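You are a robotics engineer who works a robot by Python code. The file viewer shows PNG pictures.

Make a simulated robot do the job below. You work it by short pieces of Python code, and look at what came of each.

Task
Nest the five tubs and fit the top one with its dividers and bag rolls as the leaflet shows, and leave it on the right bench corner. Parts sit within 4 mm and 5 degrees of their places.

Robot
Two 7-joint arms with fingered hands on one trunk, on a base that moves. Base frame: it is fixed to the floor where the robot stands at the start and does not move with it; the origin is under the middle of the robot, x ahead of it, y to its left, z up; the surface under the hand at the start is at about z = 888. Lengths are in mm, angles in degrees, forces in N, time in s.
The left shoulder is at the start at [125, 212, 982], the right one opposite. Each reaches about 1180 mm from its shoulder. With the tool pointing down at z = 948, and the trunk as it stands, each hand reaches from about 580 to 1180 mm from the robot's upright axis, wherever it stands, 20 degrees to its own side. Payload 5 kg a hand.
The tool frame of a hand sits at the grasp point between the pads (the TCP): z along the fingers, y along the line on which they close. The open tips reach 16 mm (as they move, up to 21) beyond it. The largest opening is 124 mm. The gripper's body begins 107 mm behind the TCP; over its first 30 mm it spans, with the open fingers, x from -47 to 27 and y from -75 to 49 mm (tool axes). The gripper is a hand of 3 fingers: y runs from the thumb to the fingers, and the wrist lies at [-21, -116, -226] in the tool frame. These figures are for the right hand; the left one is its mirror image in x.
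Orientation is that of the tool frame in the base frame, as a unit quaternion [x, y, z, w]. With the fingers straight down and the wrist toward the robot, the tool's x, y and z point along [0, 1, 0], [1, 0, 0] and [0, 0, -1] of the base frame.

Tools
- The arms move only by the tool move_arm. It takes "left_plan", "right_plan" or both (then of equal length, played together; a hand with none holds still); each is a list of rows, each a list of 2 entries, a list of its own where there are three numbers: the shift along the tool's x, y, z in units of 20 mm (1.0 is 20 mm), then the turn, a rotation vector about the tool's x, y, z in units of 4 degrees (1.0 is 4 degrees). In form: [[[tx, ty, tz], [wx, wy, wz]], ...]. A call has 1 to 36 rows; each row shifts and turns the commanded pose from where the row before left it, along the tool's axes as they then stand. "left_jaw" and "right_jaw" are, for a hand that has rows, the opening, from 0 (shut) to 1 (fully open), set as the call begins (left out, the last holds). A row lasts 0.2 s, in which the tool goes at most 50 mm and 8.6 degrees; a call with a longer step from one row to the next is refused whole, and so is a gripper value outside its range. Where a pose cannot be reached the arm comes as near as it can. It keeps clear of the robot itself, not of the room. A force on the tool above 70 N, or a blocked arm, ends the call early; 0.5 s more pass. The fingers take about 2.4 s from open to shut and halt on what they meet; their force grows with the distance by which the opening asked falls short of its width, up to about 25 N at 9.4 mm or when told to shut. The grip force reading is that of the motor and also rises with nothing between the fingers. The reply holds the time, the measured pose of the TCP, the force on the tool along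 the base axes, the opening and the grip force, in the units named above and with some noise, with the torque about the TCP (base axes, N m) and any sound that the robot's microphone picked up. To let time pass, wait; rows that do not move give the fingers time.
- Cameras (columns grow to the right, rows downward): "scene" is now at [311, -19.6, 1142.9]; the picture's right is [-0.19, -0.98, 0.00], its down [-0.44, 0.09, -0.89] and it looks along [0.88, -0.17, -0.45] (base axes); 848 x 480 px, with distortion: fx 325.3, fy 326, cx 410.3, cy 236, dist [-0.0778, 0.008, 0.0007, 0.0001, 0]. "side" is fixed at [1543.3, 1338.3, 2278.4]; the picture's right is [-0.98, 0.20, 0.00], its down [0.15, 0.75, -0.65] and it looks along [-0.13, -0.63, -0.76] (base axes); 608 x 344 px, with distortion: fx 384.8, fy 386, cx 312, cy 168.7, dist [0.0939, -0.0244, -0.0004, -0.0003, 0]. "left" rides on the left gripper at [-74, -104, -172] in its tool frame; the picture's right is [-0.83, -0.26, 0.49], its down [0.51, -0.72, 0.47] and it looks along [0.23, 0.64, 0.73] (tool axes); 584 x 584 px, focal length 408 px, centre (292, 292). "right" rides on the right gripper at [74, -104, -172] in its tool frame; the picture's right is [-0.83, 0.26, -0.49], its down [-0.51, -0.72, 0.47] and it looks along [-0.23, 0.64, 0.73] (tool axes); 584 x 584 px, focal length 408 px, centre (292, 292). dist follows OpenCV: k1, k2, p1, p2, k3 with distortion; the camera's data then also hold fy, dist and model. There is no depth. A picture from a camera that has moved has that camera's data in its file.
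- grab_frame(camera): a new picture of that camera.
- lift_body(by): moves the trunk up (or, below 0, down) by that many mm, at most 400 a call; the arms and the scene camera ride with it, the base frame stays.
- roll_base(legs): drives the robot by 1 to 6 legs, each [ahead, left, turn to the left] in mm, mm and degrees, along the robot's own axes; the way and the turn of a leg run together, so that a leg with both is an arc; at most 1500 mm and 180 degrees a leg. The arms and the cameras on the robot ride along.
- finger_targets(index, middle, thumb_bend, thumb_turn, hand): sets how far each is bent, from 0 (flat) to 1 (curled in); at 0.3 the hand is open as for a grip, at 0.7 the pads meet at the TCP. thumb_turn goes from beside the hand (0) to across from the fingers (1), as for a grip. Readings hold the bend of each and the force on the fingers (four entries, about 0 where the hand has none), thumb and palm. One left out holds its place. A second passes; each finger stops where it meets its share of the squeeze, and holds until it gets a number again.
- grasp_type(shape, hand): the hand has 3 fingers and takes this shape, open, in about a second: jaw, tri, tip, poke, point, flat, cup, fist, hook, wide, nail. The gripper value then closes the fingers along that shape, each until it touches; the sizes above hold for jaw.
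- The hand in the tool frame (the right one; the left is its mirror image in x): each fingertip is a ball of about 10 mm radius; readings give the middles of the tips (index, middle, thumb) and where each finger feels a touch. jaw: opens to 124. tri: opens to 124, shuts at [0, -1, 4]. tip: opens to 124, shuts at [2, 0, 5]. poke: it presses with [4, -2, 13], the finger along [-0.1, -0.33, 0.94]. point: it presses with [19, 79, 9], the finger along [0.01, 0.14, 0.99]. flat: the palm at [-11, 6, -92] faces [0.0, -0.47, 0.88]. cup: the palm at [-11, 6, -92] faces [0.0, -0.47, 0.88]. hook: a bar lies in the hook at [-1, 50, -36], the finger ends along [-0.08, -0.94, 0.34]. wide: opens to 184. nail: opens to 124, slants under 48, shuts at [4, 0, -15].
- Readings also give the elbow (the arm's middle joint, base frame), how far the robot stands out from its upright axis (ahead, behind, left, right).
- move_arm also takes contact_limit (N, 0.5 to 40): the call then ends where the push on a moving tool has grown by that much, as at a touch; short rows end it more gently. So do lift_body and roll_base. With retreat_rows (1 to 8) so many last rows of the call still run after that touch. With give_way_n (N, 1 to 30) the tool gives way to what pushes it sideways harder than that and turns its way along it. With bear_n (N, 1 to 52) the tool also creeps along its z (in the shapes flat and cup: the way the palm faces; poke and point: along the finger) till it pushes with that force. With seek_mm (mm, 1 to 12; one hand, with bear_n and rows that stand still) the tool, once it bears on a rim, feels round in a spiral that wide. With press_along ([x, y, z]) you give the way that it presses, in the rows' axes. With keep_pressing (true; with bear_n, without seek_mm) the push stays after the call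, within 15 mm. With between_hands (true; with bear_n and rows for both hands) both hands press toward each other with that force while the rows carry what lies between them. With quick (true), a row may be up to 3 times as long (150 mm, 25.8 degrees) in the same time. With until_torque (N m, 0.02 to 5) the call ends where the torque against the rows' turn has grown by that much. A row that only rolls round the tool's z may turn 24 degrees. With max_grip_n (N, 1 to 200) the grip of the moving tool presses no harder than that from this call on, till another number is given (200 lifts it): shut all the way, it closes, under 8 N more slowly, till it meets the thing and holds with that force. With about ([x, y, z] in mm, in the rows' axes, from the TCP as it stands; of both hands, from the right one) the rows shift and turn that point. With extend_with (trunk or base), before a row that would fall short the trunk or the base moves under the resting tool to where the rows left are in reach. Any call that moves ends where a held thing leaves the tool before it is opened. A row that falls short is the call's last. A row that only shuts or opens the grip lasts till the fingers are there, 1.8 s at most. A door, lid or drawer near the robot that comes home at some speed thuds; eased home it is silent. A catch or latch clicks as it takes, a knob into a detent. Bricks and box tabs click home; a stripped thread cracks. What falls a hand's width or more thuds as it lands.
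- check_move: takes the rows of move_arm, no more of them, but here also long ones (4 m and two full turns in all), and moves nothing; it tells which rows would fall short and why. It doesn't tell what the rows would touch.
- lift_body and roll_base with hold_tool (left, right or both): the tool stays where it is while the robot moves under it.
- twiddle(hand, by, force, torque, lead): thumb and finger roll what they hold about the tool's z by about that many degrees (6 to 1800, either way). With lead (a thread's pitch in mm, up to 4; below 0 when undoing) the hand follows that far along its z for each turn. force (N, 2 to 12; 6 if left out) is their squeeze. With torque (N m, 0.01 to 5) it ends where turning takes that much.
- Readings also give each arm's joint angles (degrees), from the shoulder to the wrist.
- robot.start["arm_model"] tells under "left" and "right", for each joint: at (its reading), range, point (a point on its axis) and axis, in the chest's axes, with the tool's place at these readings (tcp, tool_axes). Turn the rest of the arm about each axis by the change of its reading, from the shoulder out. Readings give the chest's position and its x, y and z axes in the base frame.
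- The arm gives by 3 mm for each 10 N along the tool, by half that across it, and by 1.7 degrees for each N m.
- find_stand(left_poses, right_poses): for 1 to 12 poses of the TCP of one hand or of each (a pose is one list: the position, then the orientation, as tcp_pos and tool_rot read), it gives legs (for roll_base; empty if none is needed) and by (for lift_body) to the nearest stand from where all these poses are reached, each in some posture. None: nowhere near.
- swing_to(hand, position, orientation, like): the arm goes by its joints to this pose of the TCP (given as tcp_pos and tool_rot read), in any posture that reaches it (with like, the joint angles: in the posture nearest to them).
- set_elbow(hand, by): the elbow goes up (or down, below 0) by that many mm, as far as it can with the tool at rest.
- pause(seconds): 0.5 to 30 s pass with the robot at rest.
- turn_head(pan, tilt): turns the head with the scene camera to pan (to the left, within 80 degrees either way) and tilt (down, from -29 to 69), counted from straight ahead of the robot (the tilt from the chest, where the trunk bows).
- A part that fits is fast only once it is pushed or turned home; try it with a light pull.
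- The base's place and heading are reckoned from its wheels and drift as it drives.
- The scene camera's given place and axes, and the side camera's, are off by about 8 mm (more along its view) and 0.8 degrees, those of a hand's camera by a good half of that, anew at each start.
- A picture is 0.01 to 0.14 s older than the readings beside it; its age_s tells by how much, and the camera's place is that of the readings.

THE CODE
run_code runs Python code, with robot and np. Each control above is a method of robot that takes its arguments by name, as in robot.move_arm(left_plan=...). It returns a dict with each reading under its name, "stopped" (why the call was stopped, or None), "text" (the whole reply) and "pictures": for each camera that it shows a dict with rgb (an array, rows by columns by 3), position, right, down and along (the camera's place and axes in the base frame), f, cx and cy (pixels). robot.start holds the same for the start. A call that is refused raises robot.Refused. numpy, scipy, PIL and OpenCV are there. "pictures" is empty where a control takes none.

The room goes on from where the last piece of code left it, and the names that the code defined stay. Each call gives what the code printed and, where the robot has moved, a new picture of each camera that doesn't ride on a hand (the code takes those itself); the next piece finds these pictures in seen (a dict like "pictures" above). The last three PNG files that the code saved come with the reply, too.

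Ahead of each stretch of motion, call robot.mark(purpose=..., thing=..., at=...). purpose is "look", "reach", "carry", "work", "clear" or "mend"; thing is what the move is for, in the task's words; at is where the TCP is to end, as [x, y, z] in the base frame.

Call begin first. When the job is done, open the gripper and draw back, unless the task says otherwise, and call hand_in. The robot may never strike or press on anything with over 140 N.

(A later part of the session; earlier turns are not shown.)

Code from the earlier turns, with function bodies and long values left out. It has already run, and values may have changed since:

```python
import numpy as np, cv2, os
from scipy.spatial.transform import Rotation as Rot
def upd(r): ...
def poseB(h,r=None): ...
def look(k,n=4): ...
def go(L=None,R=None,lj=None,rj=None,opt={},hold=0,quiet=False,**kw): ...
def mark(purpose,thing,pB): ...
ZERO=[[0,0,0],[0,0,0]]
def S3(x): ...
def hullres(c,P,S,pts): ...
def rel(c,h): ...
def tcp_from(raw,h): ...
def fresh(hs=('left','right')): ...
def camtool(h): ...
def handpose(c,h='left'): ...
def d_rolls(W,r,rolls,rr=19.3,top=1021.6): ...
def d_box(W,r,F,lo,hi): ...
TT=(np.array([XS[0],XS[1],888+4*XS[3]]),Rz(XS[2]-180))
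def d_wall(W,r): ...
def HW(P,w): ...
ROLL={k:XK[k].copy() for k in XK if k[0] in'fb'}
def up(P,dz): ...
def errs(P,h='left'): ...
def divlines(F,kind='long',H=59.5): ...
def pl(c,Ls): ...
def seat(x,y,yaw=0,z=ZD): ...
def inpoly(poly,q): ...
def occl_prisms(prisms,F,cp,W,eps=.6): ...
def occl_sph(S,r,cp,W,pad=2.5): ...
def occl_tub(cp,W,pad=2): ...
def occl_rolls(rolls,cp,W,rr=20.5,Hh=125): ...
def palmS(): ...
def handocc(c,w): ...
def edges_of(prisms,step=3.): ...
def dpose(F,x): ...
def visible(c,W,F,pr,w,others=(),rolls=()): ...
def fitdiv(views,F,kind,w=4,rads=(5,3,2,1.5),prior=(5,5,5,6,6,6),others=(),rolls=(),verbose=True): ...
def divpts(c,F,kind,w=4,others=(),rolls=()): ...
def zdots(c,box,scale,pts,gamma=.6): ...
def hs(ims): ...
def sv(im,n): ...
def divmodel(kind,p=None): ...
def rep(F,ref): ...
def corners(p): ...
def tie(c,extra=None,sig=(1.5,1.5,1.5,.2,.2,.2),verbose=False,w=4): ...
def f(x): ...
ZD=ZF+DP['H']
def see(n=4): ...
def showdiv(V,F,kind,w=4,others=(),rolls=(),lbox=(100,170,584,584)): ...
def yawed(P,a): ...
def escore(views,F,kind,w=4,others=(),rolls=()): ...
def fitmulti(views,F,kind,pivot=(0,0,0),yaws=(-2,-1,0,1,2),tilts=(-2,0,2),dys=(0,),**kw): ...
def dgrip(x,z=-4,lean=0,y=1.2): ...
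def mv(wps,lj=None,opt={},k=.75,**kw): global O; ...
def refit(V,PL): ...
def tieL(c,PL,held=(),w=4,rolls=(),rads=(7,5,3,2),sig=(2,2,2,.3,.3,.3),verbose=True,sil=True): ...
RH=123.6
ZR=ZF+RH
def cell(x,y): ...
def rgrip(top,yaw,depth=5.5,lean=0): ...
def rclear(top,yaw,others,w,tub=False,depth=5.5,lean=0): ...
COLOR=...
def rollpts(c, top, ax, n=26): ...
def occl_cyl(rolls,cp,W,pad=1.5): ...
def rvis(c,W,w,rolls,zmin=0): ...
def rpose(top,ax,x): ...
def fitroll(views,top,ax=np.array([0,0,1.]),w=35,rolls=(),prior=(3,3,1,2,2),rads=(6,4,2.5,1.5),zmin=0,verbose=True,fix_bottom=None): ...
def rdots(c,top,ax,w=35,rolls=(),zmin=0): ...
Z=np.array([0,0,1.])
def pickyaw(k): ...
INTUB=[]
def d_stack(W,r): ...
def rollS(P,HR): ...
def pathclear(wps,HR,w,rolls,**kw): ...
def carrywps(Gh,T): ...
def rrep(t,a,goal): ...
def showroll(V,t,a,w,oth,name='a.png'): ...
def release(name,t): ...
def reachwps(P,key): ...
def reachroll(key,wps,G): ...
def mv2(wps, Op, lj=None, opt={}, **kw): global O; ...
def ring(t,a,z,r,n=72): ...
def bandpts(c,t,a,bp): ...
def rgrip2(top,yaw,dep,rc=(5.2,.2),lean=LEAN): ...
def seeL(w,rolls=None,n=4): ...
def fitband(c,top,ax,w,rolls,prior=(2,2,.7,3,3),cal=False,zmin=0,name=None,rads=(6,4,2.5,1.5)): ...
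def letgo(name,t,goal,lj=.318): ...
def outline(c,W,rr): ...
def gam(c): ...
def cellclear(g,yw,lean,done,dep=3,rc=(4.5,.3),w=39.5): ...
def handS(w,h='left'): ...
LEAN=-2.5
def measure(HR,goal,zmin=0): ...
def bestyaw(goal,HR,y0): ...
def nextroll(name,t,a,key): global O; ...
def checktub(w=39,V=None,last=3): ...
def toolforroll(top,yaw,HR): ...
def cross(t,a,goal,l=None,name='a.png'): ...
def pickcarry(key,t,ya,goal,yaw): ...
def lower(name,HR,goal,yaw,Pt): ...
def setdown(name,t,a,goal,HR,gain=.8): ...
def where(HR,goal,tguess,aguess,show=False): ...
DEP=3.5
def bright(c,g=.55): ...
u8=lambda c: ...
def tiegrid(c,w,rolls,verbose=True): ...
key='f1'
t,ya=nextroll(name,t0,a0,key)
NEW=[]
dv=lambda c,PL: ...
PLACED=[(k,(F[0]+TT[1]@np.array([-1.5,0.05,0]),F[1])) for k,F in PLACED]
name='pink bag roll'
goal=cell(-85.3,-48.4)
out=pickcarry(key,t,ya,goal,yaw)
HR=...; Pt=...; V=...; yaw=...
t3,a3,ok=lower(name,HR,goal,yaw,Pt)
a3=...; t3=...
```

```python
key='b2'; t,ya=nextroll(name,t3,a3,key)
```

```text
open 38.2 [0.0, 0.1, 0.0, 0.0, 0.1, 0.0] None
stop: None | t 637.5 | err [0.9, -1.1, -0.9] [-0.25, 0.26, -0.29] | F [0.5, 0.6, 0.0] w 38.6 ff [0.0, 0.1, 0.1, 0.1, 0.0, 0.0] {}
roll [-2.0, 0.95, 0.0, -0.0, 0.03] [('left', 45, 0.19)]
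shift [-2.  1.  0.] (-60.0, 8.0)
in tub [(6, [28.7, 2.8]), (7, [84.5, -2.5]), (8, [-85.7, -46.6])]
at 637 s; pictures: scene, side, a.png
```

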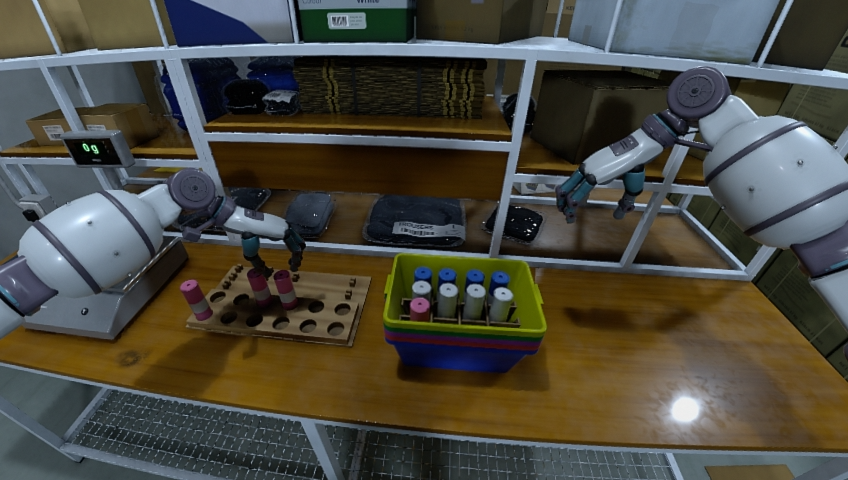

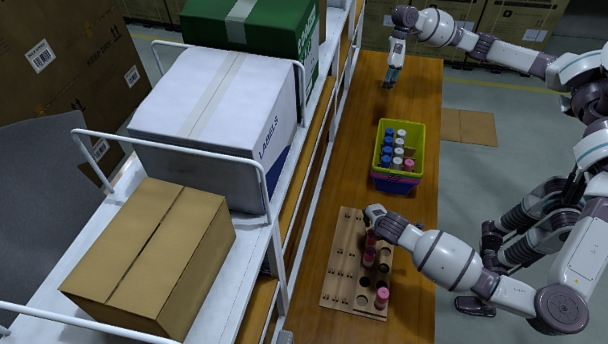

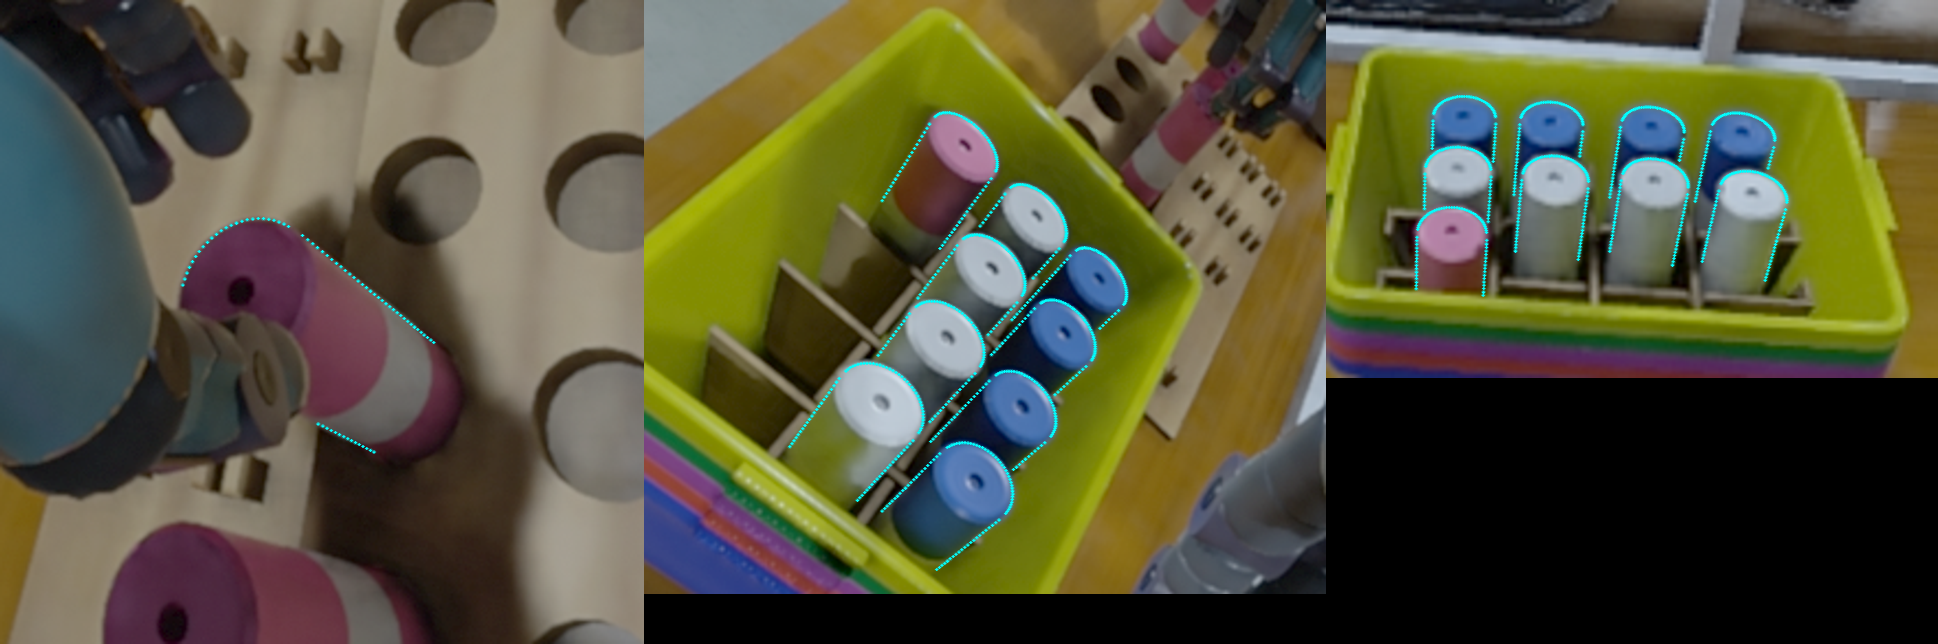

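```python
def pickcarry(key,t,ya,goal,yaw):
    name=COLOR[key]+' bag roll'; G=rgrip(t,ya[0],DEP,LEAN); mark('reach',name,G[0])
    r=mv([(*up(G,19),.6),G],lj=.385,v=10,blend=0,k=0.15,opt=dict(contact_limit=2.5))
    if r['stopped']: print('stopped on the way down'); return None
    r=upd(robot.move_arm(left_plan=[ZERO]*6,left_jaw=0,max_grip_n=10)); fresh(('left',)); Gh=poseB('left'); print('grip',r['left_grip_width'],r['left_finger forces'],r.get('left_touch'))
    if not 26<r['left_grip_width']<35: print('odd width'); return None
    a=np.array([np.radians(1.3),np.radians(2),-1]); HR=(np.array([6.5,0,-DEP+.5]),a/np.linalg.norm(a))
    T=toolforroll(goal,yaw,HR); wps=carrywps(Gh,T); oth=[ROLL[j] for j in ROLL if j!=key]
    pc=pathclear(wps,HR,31,oth+INTUB); print('clear',pc)
    if min(pc[1][0],pc[2][0])<3: print('tight path'); return HR,T,wps,False
    del ROLL[key]; mark('carry',name,T[0]); r=mv(wps,k=0)
    return HR,T,wps,not r['stopped']
RC=np.array([4.7,.3,0]); goal=cell(-30,-49.1); yaw=-60
out=pickcarry(key,t,ya,goal,yaw)
if out and out[3]: HR,t2,a2,V,Pt=measure(out[0],goal,ZD); yaw=bestyaw(goal,HR,yaw)
```

```text
stop: None | t 638.9 | err [0.3, 0.4, -0.6] [0.42, -0.26, 0.22] | F [0.3, -0.4, -0.2] w 44.7 ff [0.0, 0.0, 0.1, 0.0, 0.2, 0.1] {}
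grip 28.8 [3.2, 4.8, 0.0, 0.0, 7.4, 0.0] [[-3.9, 16.2, 4.7], [13.1, 18.8, 4.9], [2.9, -18.0, 4.5]]
clear (18, (15.3, [694.0, 824.0, 1136.0]), (9.9, [694.0, 827.0, 1185.0]))
stop: None | t 644.8 | err [-0.2, 0.3, 4.1] [-0.24, 0.13, -0.13] | F [-0.6, 0.8, -0.8] w 27.5 ff [4.4, 5.9, 0.0, 0.0, 8.8, 0.0] {}
grid seen at [0.85, 0.35, -1.33] 232 of 254 score 169 others [169, 131]
roll [0.38, -0.34, -0.28, -0.21, -0.35] [('left', 47, 0.37), ('right', 55, 0.27), ('scene', 47, 0.26)]
('top', [-0.8, -0.1, 74.1], 'bottom', [0.2, 0.3, 74.2])
HR [ 6.6  0.5 -2.7] [1.1 1.6]
yaw (-60.0, 4.2, 5.2)
at 645 s; pictures: scene, side, a.png
```

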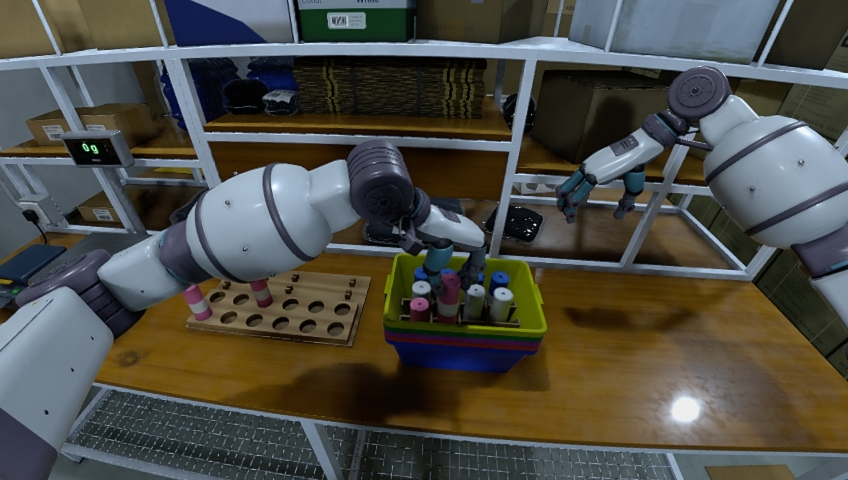

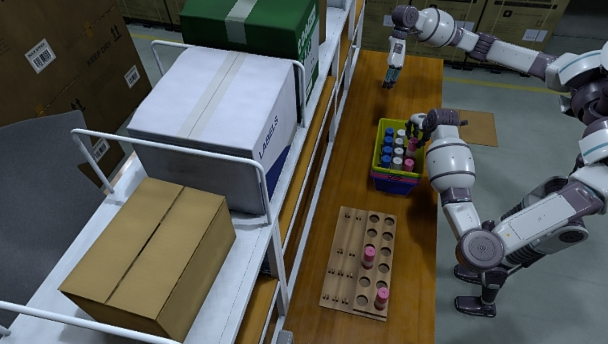

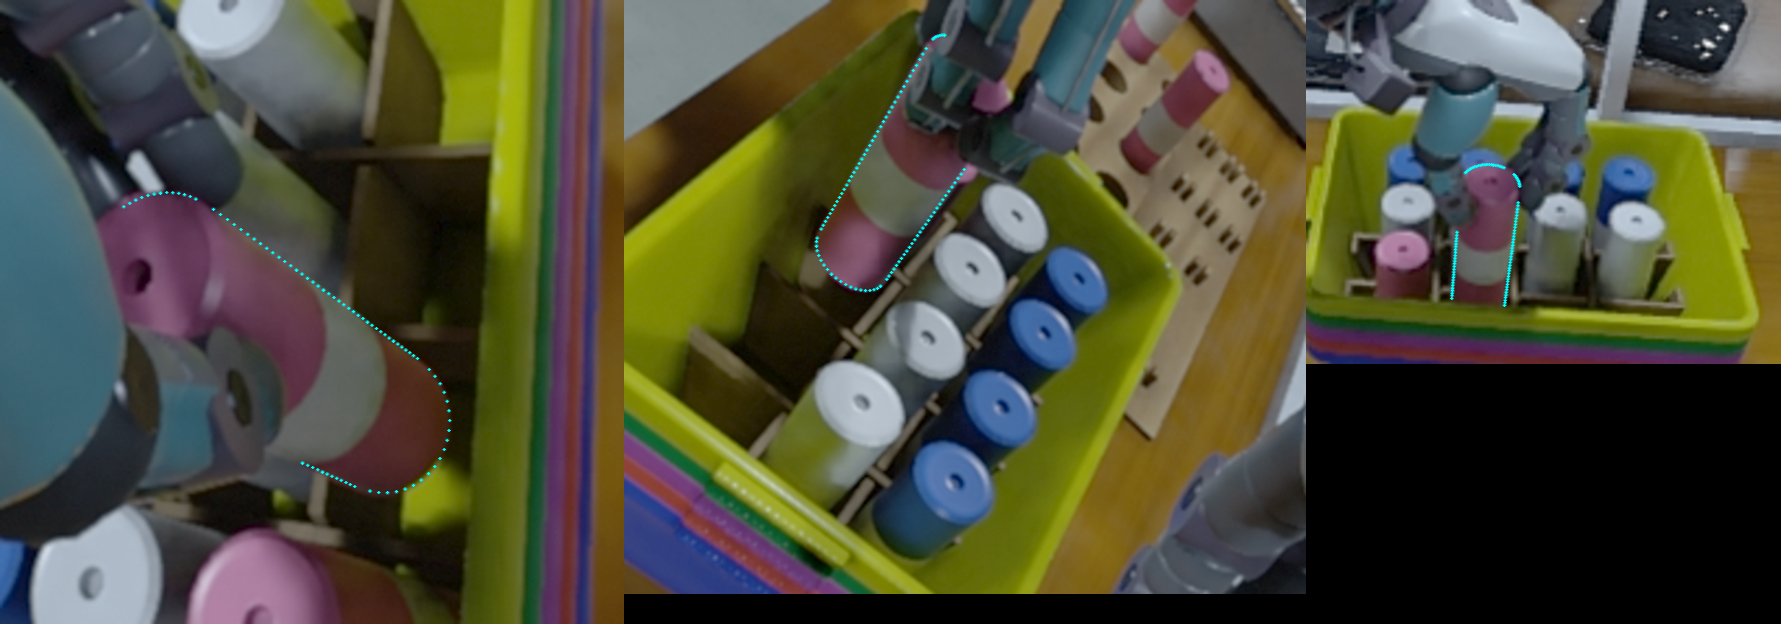

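```python
def lower(name,HR,goal,yaw,Pt):
    T=toolforroll(goal+[0,0,.6],yaw,HR); mark('carry',name,T[0]); h=Pt[0][2]-T[0][2]
    r=go(L=[(*up(T,min(h-2,64)),.25 if h<70 else .5),up(T,7)],quiet=True,start={'left':Pt},v=16,blend=0,opt=dict(contact_limit=2.5))
    print(r['stopped'],r['left_wrist_force'],r['left_finger forces'])
    if r['stopped']: return None,None,False
    t,a,V=where(HR,goal,T[0]+T[1]@HR[0]+[0,0,7],T[1]@HR[1],True)
    return t,a,True
t3,a3,ok=lower(name,HR,goal,yaw,Pt)
```

```text
None [-0.1, 0.6, -1.1] [4.5, 6.6, 0.0, 0.1, 9.2, 0.0]
grid seen at [-1.11, 1.1, -0.55] 165 of 180 score 121 others [121, 120, 118, 93]
roll [-0.24, -0.78, -0.09, -0.0, 0.0] [('left', 15, 0.42), ('right', 23, 0.18), ('scene', 14, 0.42)]
 hand-based ('top', [0.5, -2.2, 5.6], 'bottom', [0.2, -1.7, 5.6]) 
 fit ('top', [1.0, -1.4, 6.5], 'bottom', [0.9, -1.1, 6.5])
at 648 s; pictures: scene, side, a.png
```

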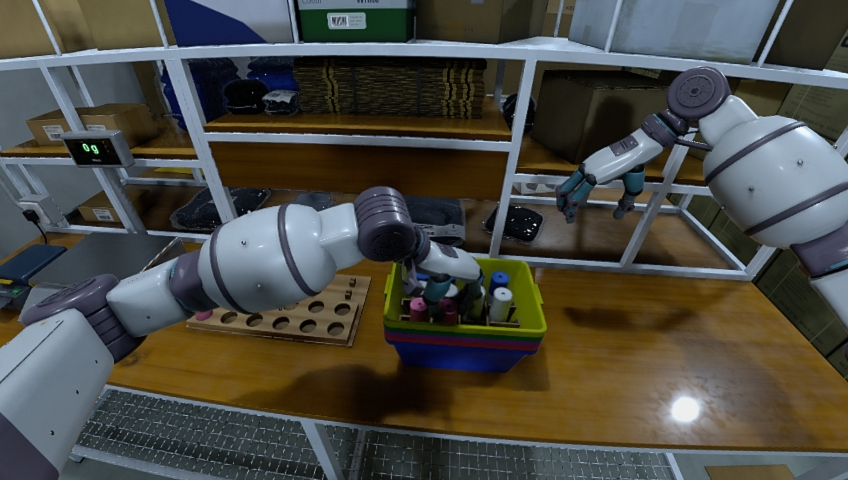

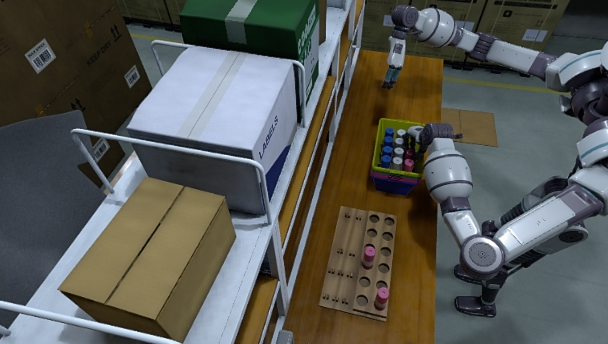

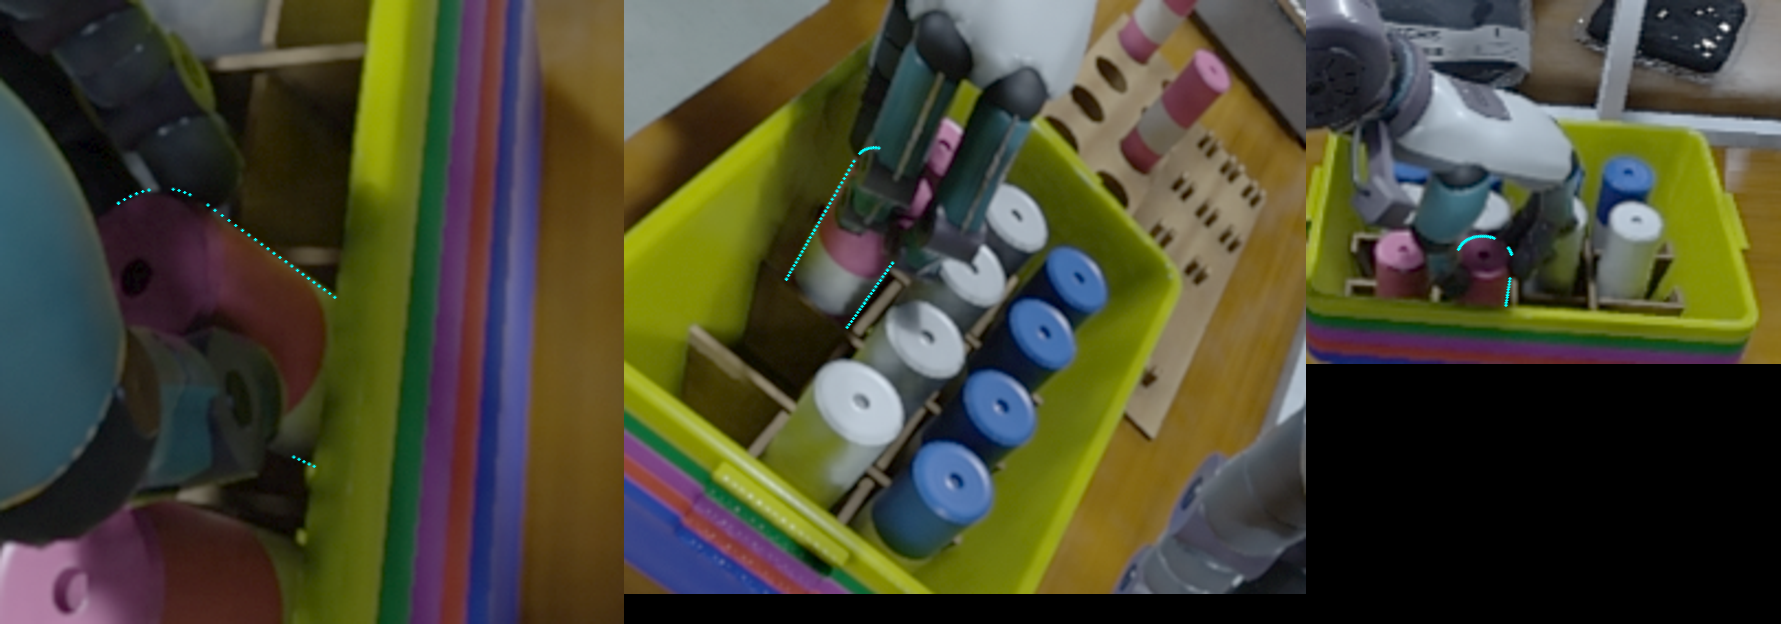

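```python
t3,a3,r=setdown(name,t3,a3,goal,HR)
b=(t3-a3*RH-goal+Z*RH)@TT[1]
if np.hypot(*b[:2])<2 and abs(t3[2]-ZR-.5)<1.8 and r['stopped']: key='b3'; t,ya=nextroll(name,t3,a3,key)
```

```text
shift [-0.6  1.1  0. ] h 5.6 stopped in row 3 (left hand):  [1.0, 0.5, 1.2] [4.7, 6.6, 0.0, 0.0, 9.5, 0.1]
grid seen at [-1.02, 1.3, -1.92] 154 of 171 score 115 others [115, 107, 88]
roll [0.72, -0.75, 1.09, -0.0, 0.0] [('left', 17, 0.42), ('right', 21, 0.28), ('scene', 22, 0.4)]
 hand-based ('top', [1.2, 0.5, 1.1], 'bottom', [0.7, 0.9, 1.2]) 
 fit ('top', [1.5, 0.7, 2.0], 'bottom', [1.2, 1.0, 2.0])
open 37.6 [0.0, 0.0, 0.0, 0.0, 0.0, 0.0] None
stop: None | t 654.6 | err [-0.8, -2.4, -3.9] [0.01, 0.28, 0.06] | F [-1.5, 0.0, -0.4] w 38.9 ff [0.1, 0.0, 0.1, 0.0, 0.1, 0.0] {}
roll [-1.32, 2.46, 0.0, 0.01, 0.02] [('left', 40, 0.31)]
shift [-1.3  2.5  0. ] (-60.0, 8.0)
in tub [(7, [84.5, -2.5]), (8, [-85.8, -46.6]), (9, [-28.1, -48.7])]
at 655 s; pictures: scene, side, a.png
```

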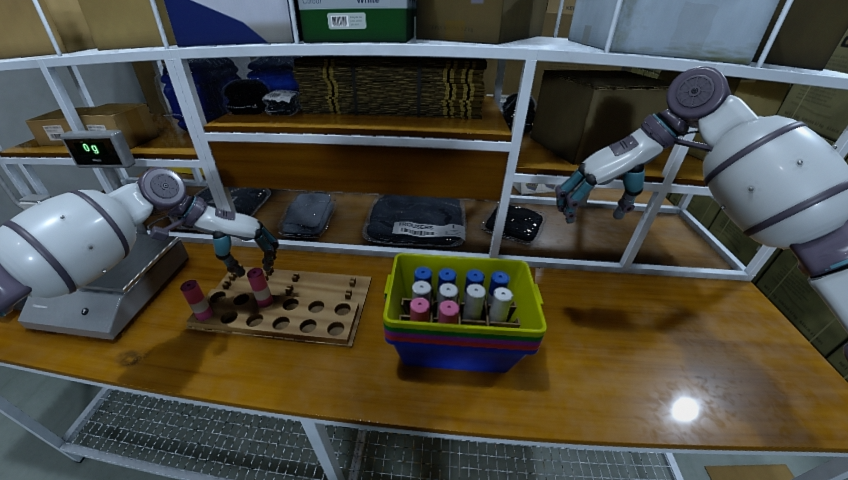

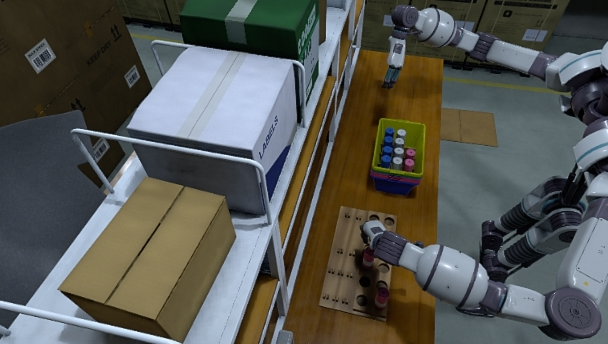

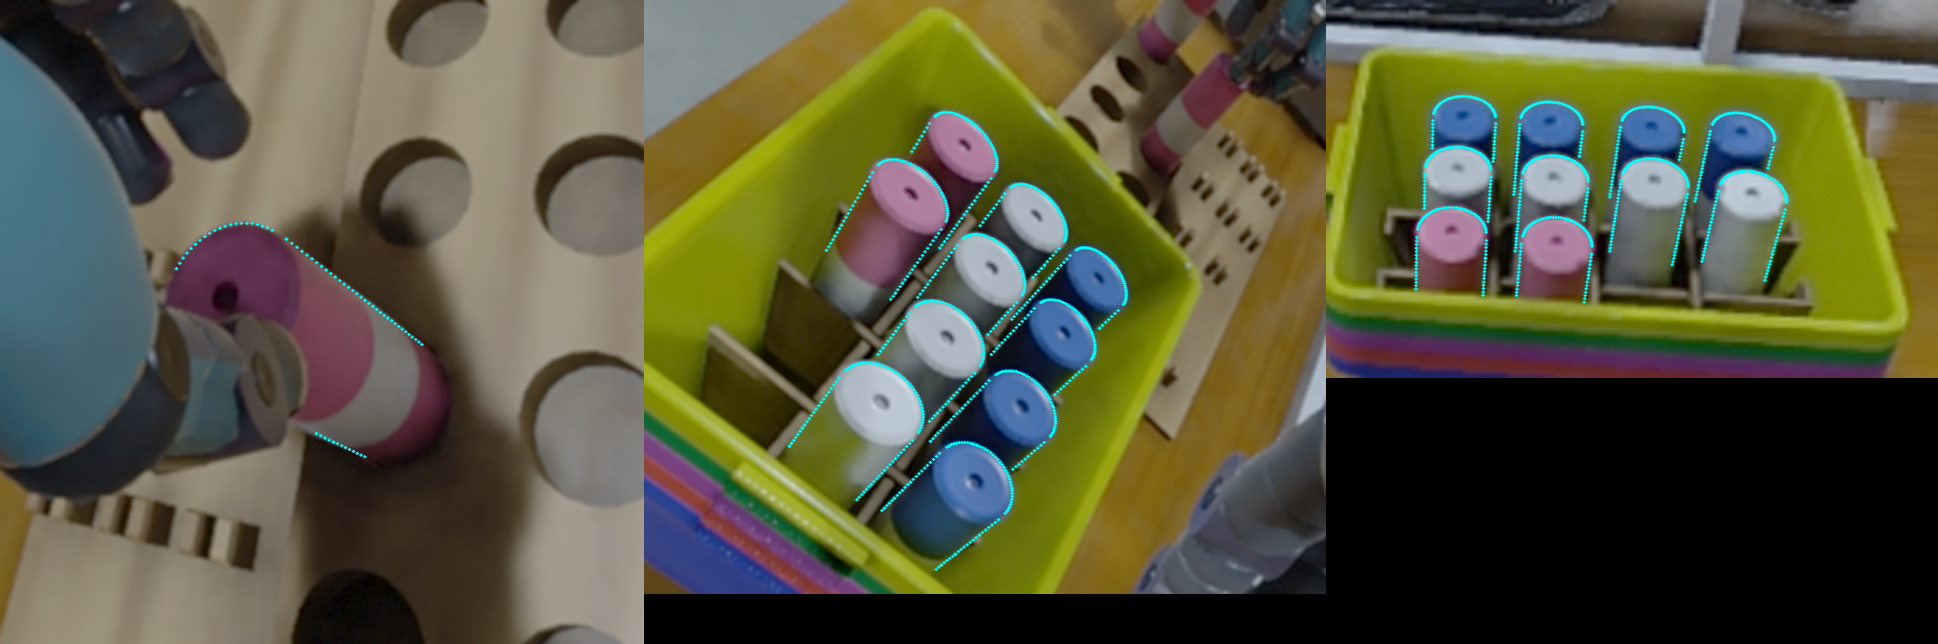

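```python
goal=cell(29.7,-48.8); yaw=-58; TILT=np.array([-.8,-.8,0]); DEP=3.3
out=pickcarry(key,t,ya,goal,yaw)
if out and out[3]: HR,t2,a2,V,Pt=measure(out[0],goal,ZD); yaw=bestyaw(goal,HR,yaw)
```

```text
stop: None | t 656.2 | err [-0.6, 0.2, 0.9] [-0.24, 0.14, -0.07] | F [0.9, -0.1, -0.6] w 45.4 ff [0.1, 0.0, 0.0, 0.1, 0.0, 0.0] {}
grip 30.9 [2.8, 2.6, 0.1, 0.0, 5.3, 0.1] [[-4.4, 15.2, 5.5], [14.7, 20.0, 3.9], [1.7, -17.3, 3.7]]
clear (21, (15.5, [695.0, 765.0, 1136.0]), (12.4, [696.0, 768.0, 1185.0]))
stop: None | t 662.5 | err [3.2, -0.2, 1.2] [-0.07, -0.18, 0.01] | F [0.5, -0.6, -1.3] w 28.4 ff [3.8, 4.6, 0.1, 0.0, 8.0, 0.0] {}
grid seen at [-0.46, 0.6, 0.06] 194 of 223 score 131 others [131, 114, 106, 88]
roll [1.5, 0.11, -0.65, 0.11, -0.45] [('left', 46, 0.31), ('right', 54, 0.33), ('scene', 40, 0.14)]
('top', [-0.1, 3.2, 69.5], 'bottom', [0.7, 5.4, 69.5])
HR [ 7.8  0.7 -2.1] [0.9 1.8]
yaw (-57.0, 1.7, 1.9)
at 663 s; pictures: scene, side, a.png
```

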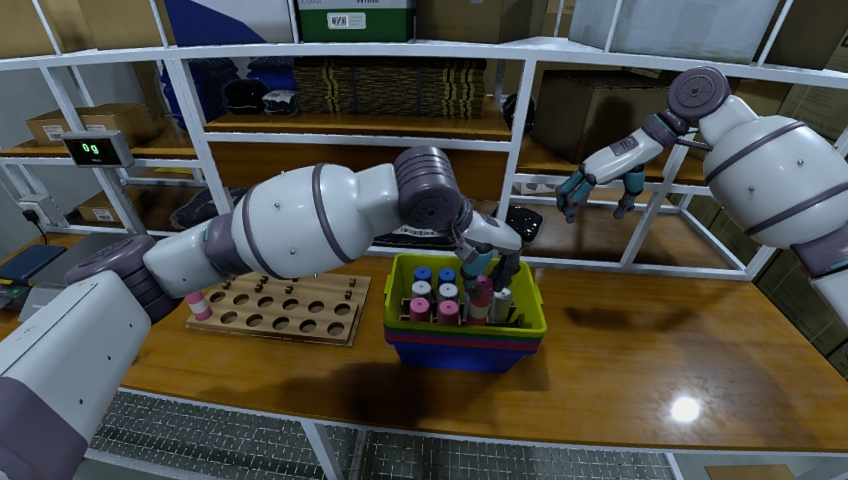

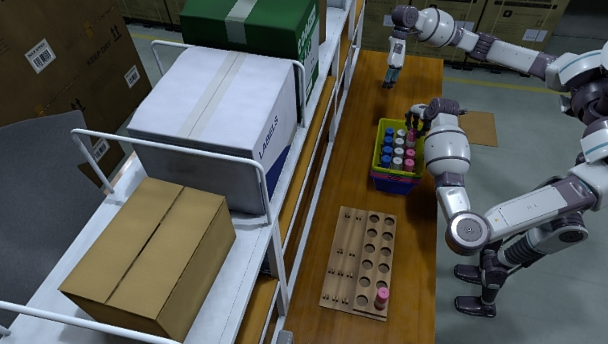

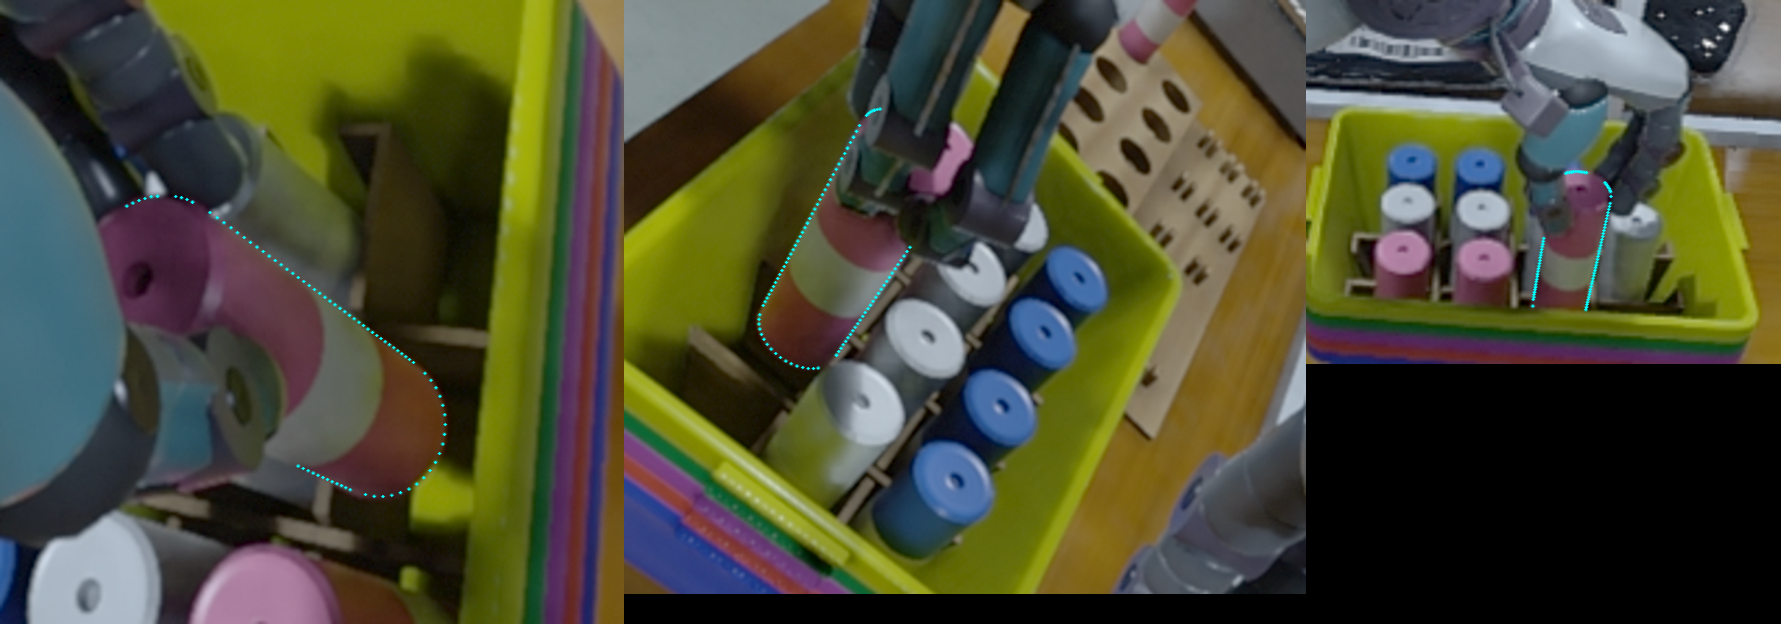

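```python
t3,a3,ok=lower(name,HR,goal,yaw,Pt)
if ok and np.linalg.norm((t3-goal)[:2])<3.5: t3,a3,r=setdown(name,t3,a3,goal,HR)
```

```text
None [-0.1, -0.7, -0.9] [3.8, 4.6, 0.0, 0.1, 7.9, 0.0]
grid seen at [0.17, 0.19, 0.0] 127 of 140 score 88 others [88, 66, 52, 48]
roll [-0.36, -0.16, 0.24, -0.0, -0.0] [('left', 18, 0.18), ('right', 23, 0.16), ('scene', 13, 0.22)]
 hand-based ('top', [-1.4, -1.9, 8.8], 'bottom', [-0.5, -1.1, 8.8]) 
 fit ('top', [-1.0, -1.7, 8.4], 'bottom', [-0.1, -0.9, 8.4])
shift [0.2 0.8 0. ] h 8.0 stopped in row 4 (left hand):  [-0.6, -0.2, 1.0] [3.8, 4.9, 0.0, 0.1, 8.1, 0.1]
grid seen at [0.22, -0.04, -0.05] 122 of 137 score 81 others [81, 80, 60, 59]
roll [-0.41, 0.43, 0.61, -0.0, -0.0] [('left', 14, 0.34), ('right', 20, 0.15), ('scene', 12, 0.29)]
 hand-based ('top', [-2.4, -1.2, 0.3], 'bottom', [-1.5, -0.2, 0.4]) 
 fit ('top', [-2.1, -1.5, 1.1], 'bottom', [-1.2, -0.6, 1.1])
at 667 s; pictures: scene, side, a.png
```

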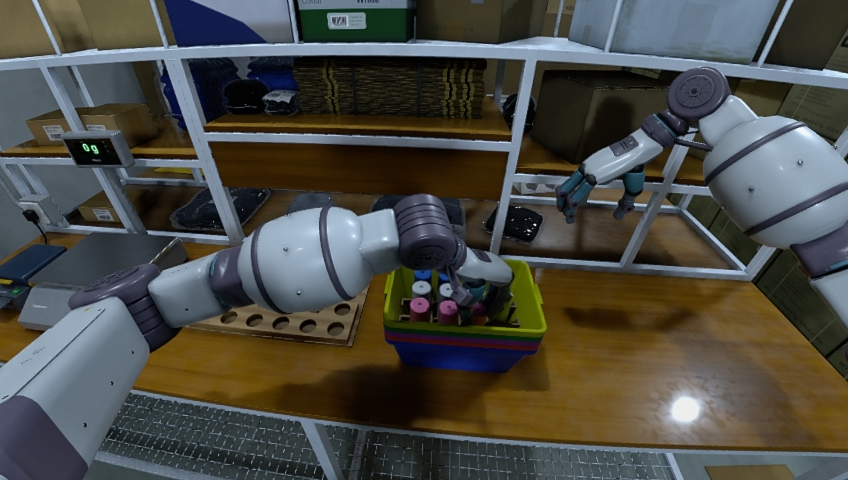

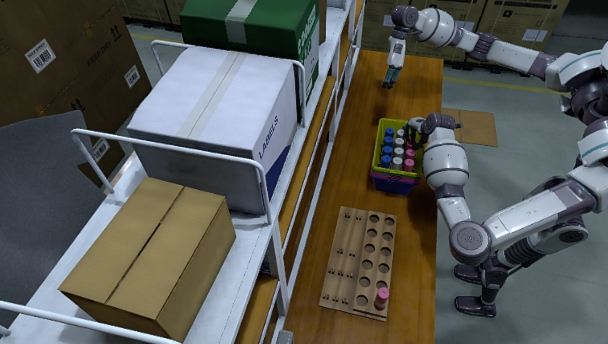

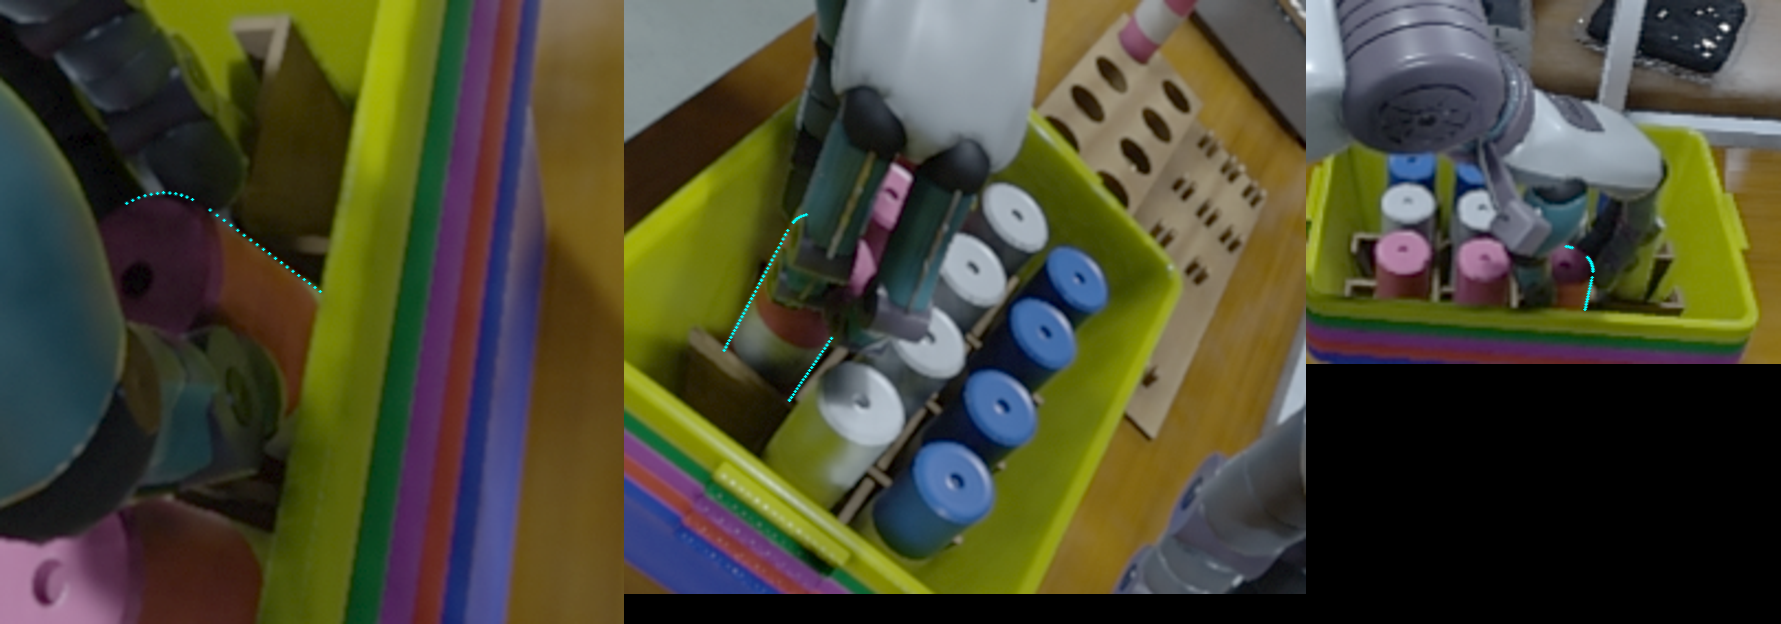

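```python
def pickyaw(k):
    oth=[ROLL[j] for j in ROLL if j!=k]
    if not oth: return -55.,99
    ys=np.arange(-75,-34,2.5); cl_=np.array([min(rclear(ROLL[k],a,oth,48,False,DEP,LEAN),8)-abs(a+60)*.02 for a in ys]); return float(ys[cl_.argmax()]),round(float(cl_.max()),1)
key='f5'; t,ya=nextroll(name,t3,a3,key)
```

```text
open 39.7 [0.2, 0.1, 0.0, 0.1, 0.1, 0.0] None
stop: None | t 673.1 | err [1.0, 0.0, 1.4] [0.23, -0.04, 0.01] | F [-0.1, -0.4, -0.3] w 39.4 ff [0.0, 0.0, 0.0, 0.1, 0.1, 0.2] {}
roll [-0.06, 2.45, 0.01, 0.03, 0.04] [('left', 43, 0.37)]
shift [-0.1  2.4  0. ] (-55.0, 99)
in tub [(8, [-85.9, -46.6]), (9, [-28.3, -48.7]), (10, [28.1, -49.7])]
at 673 s; pictures: scene, side, a.png
```

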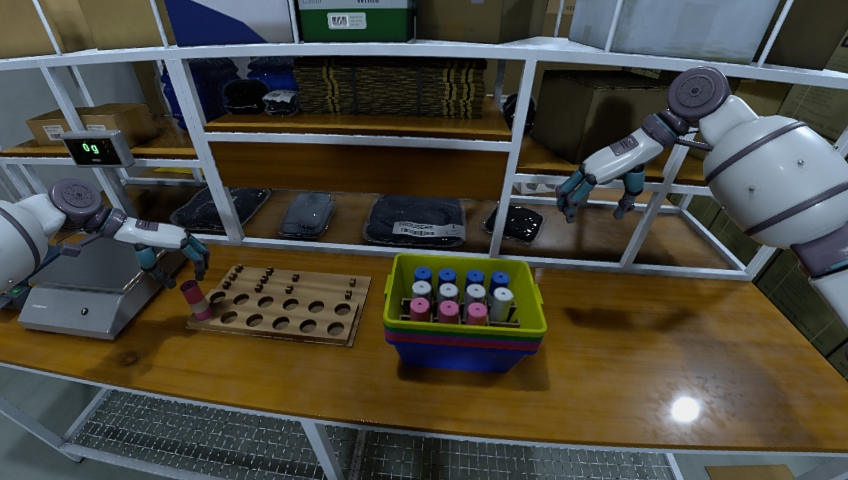

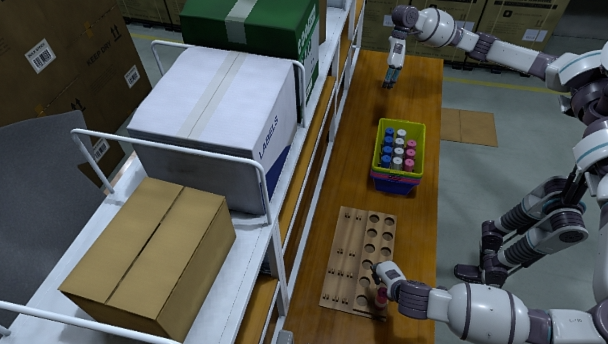

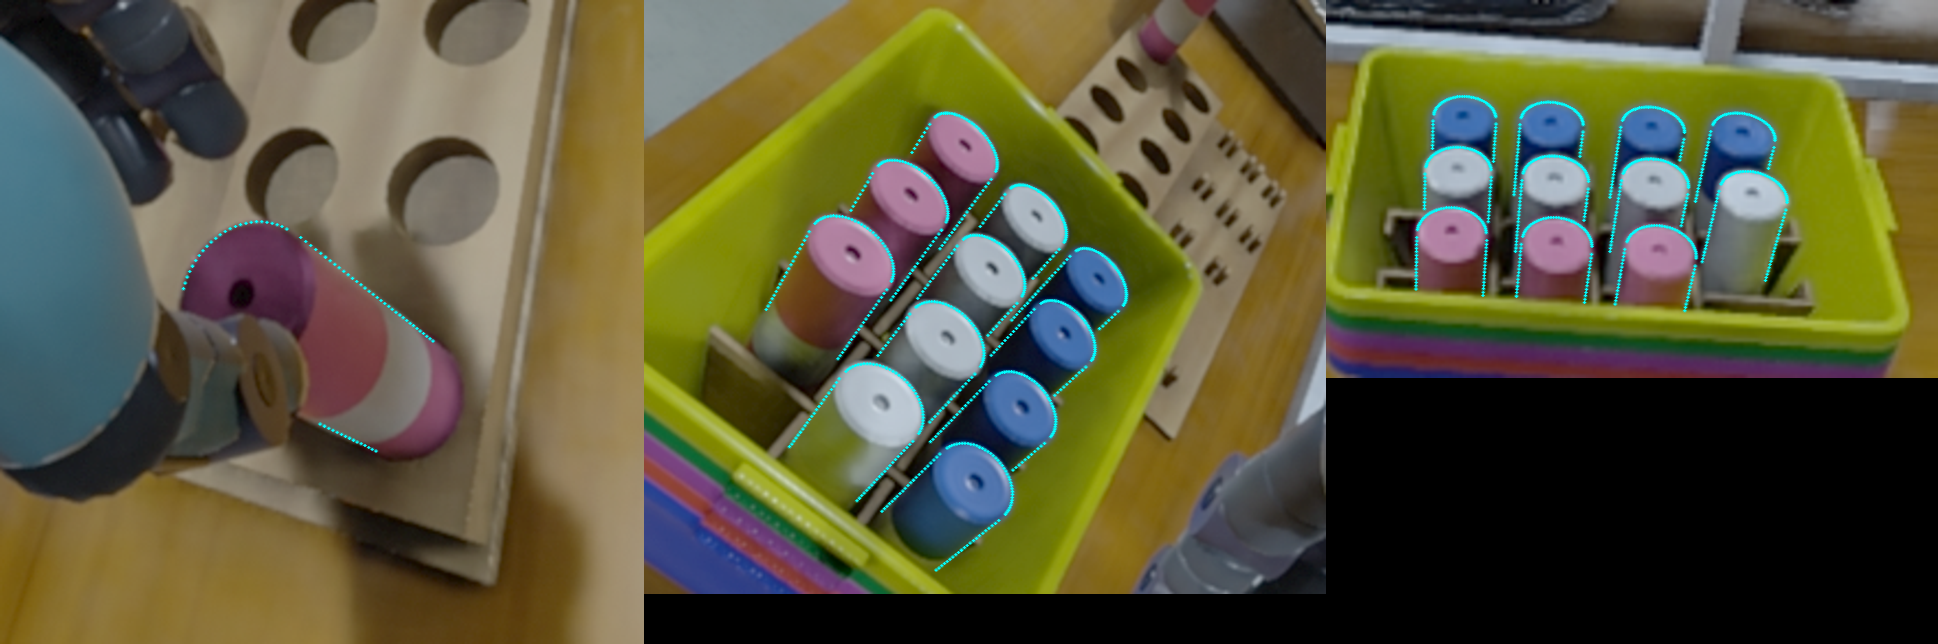

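```python
goal=cell(85.2,-48.7); yaw=-60; TILT=np.array([-1.,-.8,0]); DEP=3.3
out=pickcarry(key,t,ya,goal,yaw)
if out and out[3]: HR,t2,a2,V,Pt=measure(out[0],goal,ZD); yaw=bestyaw(goal,HR,yaw)
```

```text
stop: None | t 674.6 | err [0.8, -2.1, -0.3] [-0.31, -0.11, -0.07] | F [0.0, 0.5, 0.2] w 45.6 ff [0.0, 0.1, 0.0, 0.0, 0.0, 0.0] {}
grip 30.3 [2.9, 2.5, 0.0, 0.1, 5.5, 0.0] [[-3.8, 14.9, 4.2], [12.9, 17.9, 4.5], [3.3, -19.8, 4.2]]
clear (25, (15.6, [697.0, 710.0, 1136.0]), (7.5, [697.0, 713.0, 1185.0]))
stop: None | t 682.0 | err [-0.3, 2.1, -2.1] [0.24, 0.3, 0.1] | F [-0.7, 0.8, -0.7] w 29.4 ff [5.9, 5.4, 0.0, 0.0, 8.7, 0.0] {}
grid seen at [-0.65, 0.26, 0.0] 134 of 152 score 91 others [91, 90, 88, 62]
roll [1.11, 0.67, -0.59, 0.43, 0.09] [('left', 48, 0.72), ('right', 43, 0.32), ('scene', 38, 0.19)]
('top', [-3.1, -0.2, 66.3], 'bottom', [-3.5, -0.2, 66.3])
HR [ 7.8 -0.  -2.2] [1.2 2.4]
yaw (-57.0, 3.0, 2.0)
at 682 s; pictures: scene, side, a.png
```

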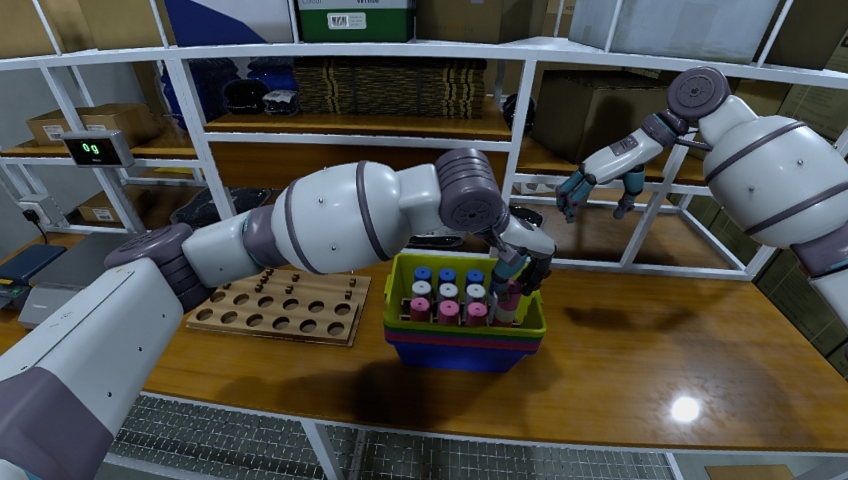

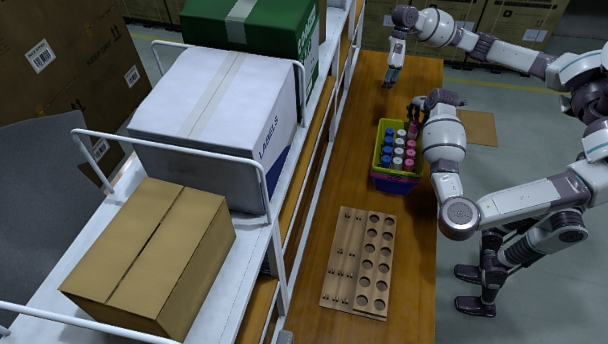

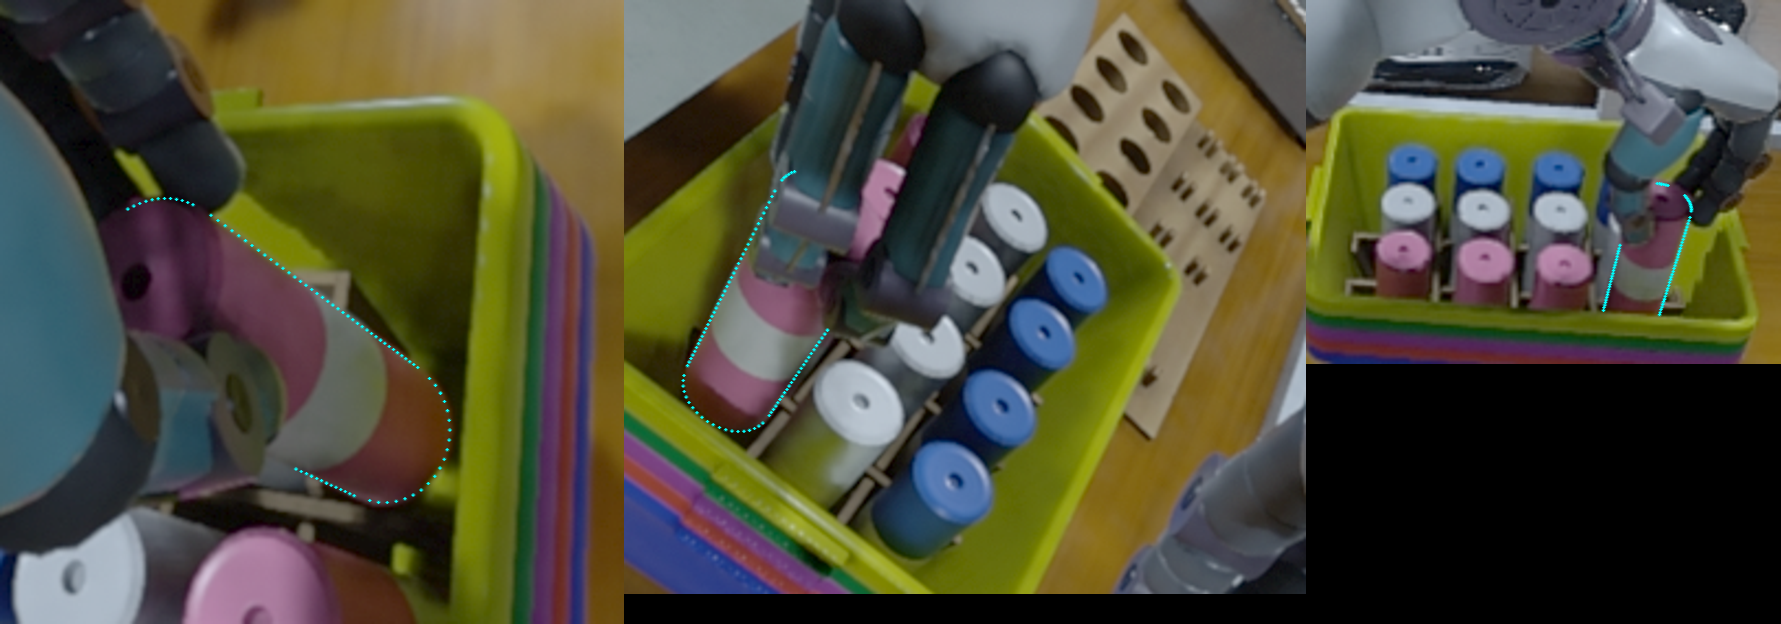

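```python
t3,a3,ok=lower(name,HR,goal,yaw,Pt)
```

```text
None [0.1, -0.1, -0.8] [4.0, 5.5, 0.0, 0.1, 8.4, 0.1]
grid seen at [-0.28, 2.44, -0.01] 53 of 59 score 35 others [35, 31, 21, 19]
roll [1.73, -1.72, -1.66, -0.0, -0.0] [('left', 15, 0.43), ('right', 19, 0.42), ('scene', 11, 0.58)]
 hand-based ('top', [-0.3, -3.0, 7.2], 'bottom', [0.1, -2.3, 7.2]) 
 fit ('top', [1.1, -0.3, 5.8], 'bottom', [1.8, 0.5, 5.8])
at 685 s; pictures: scene, side, a.png
```

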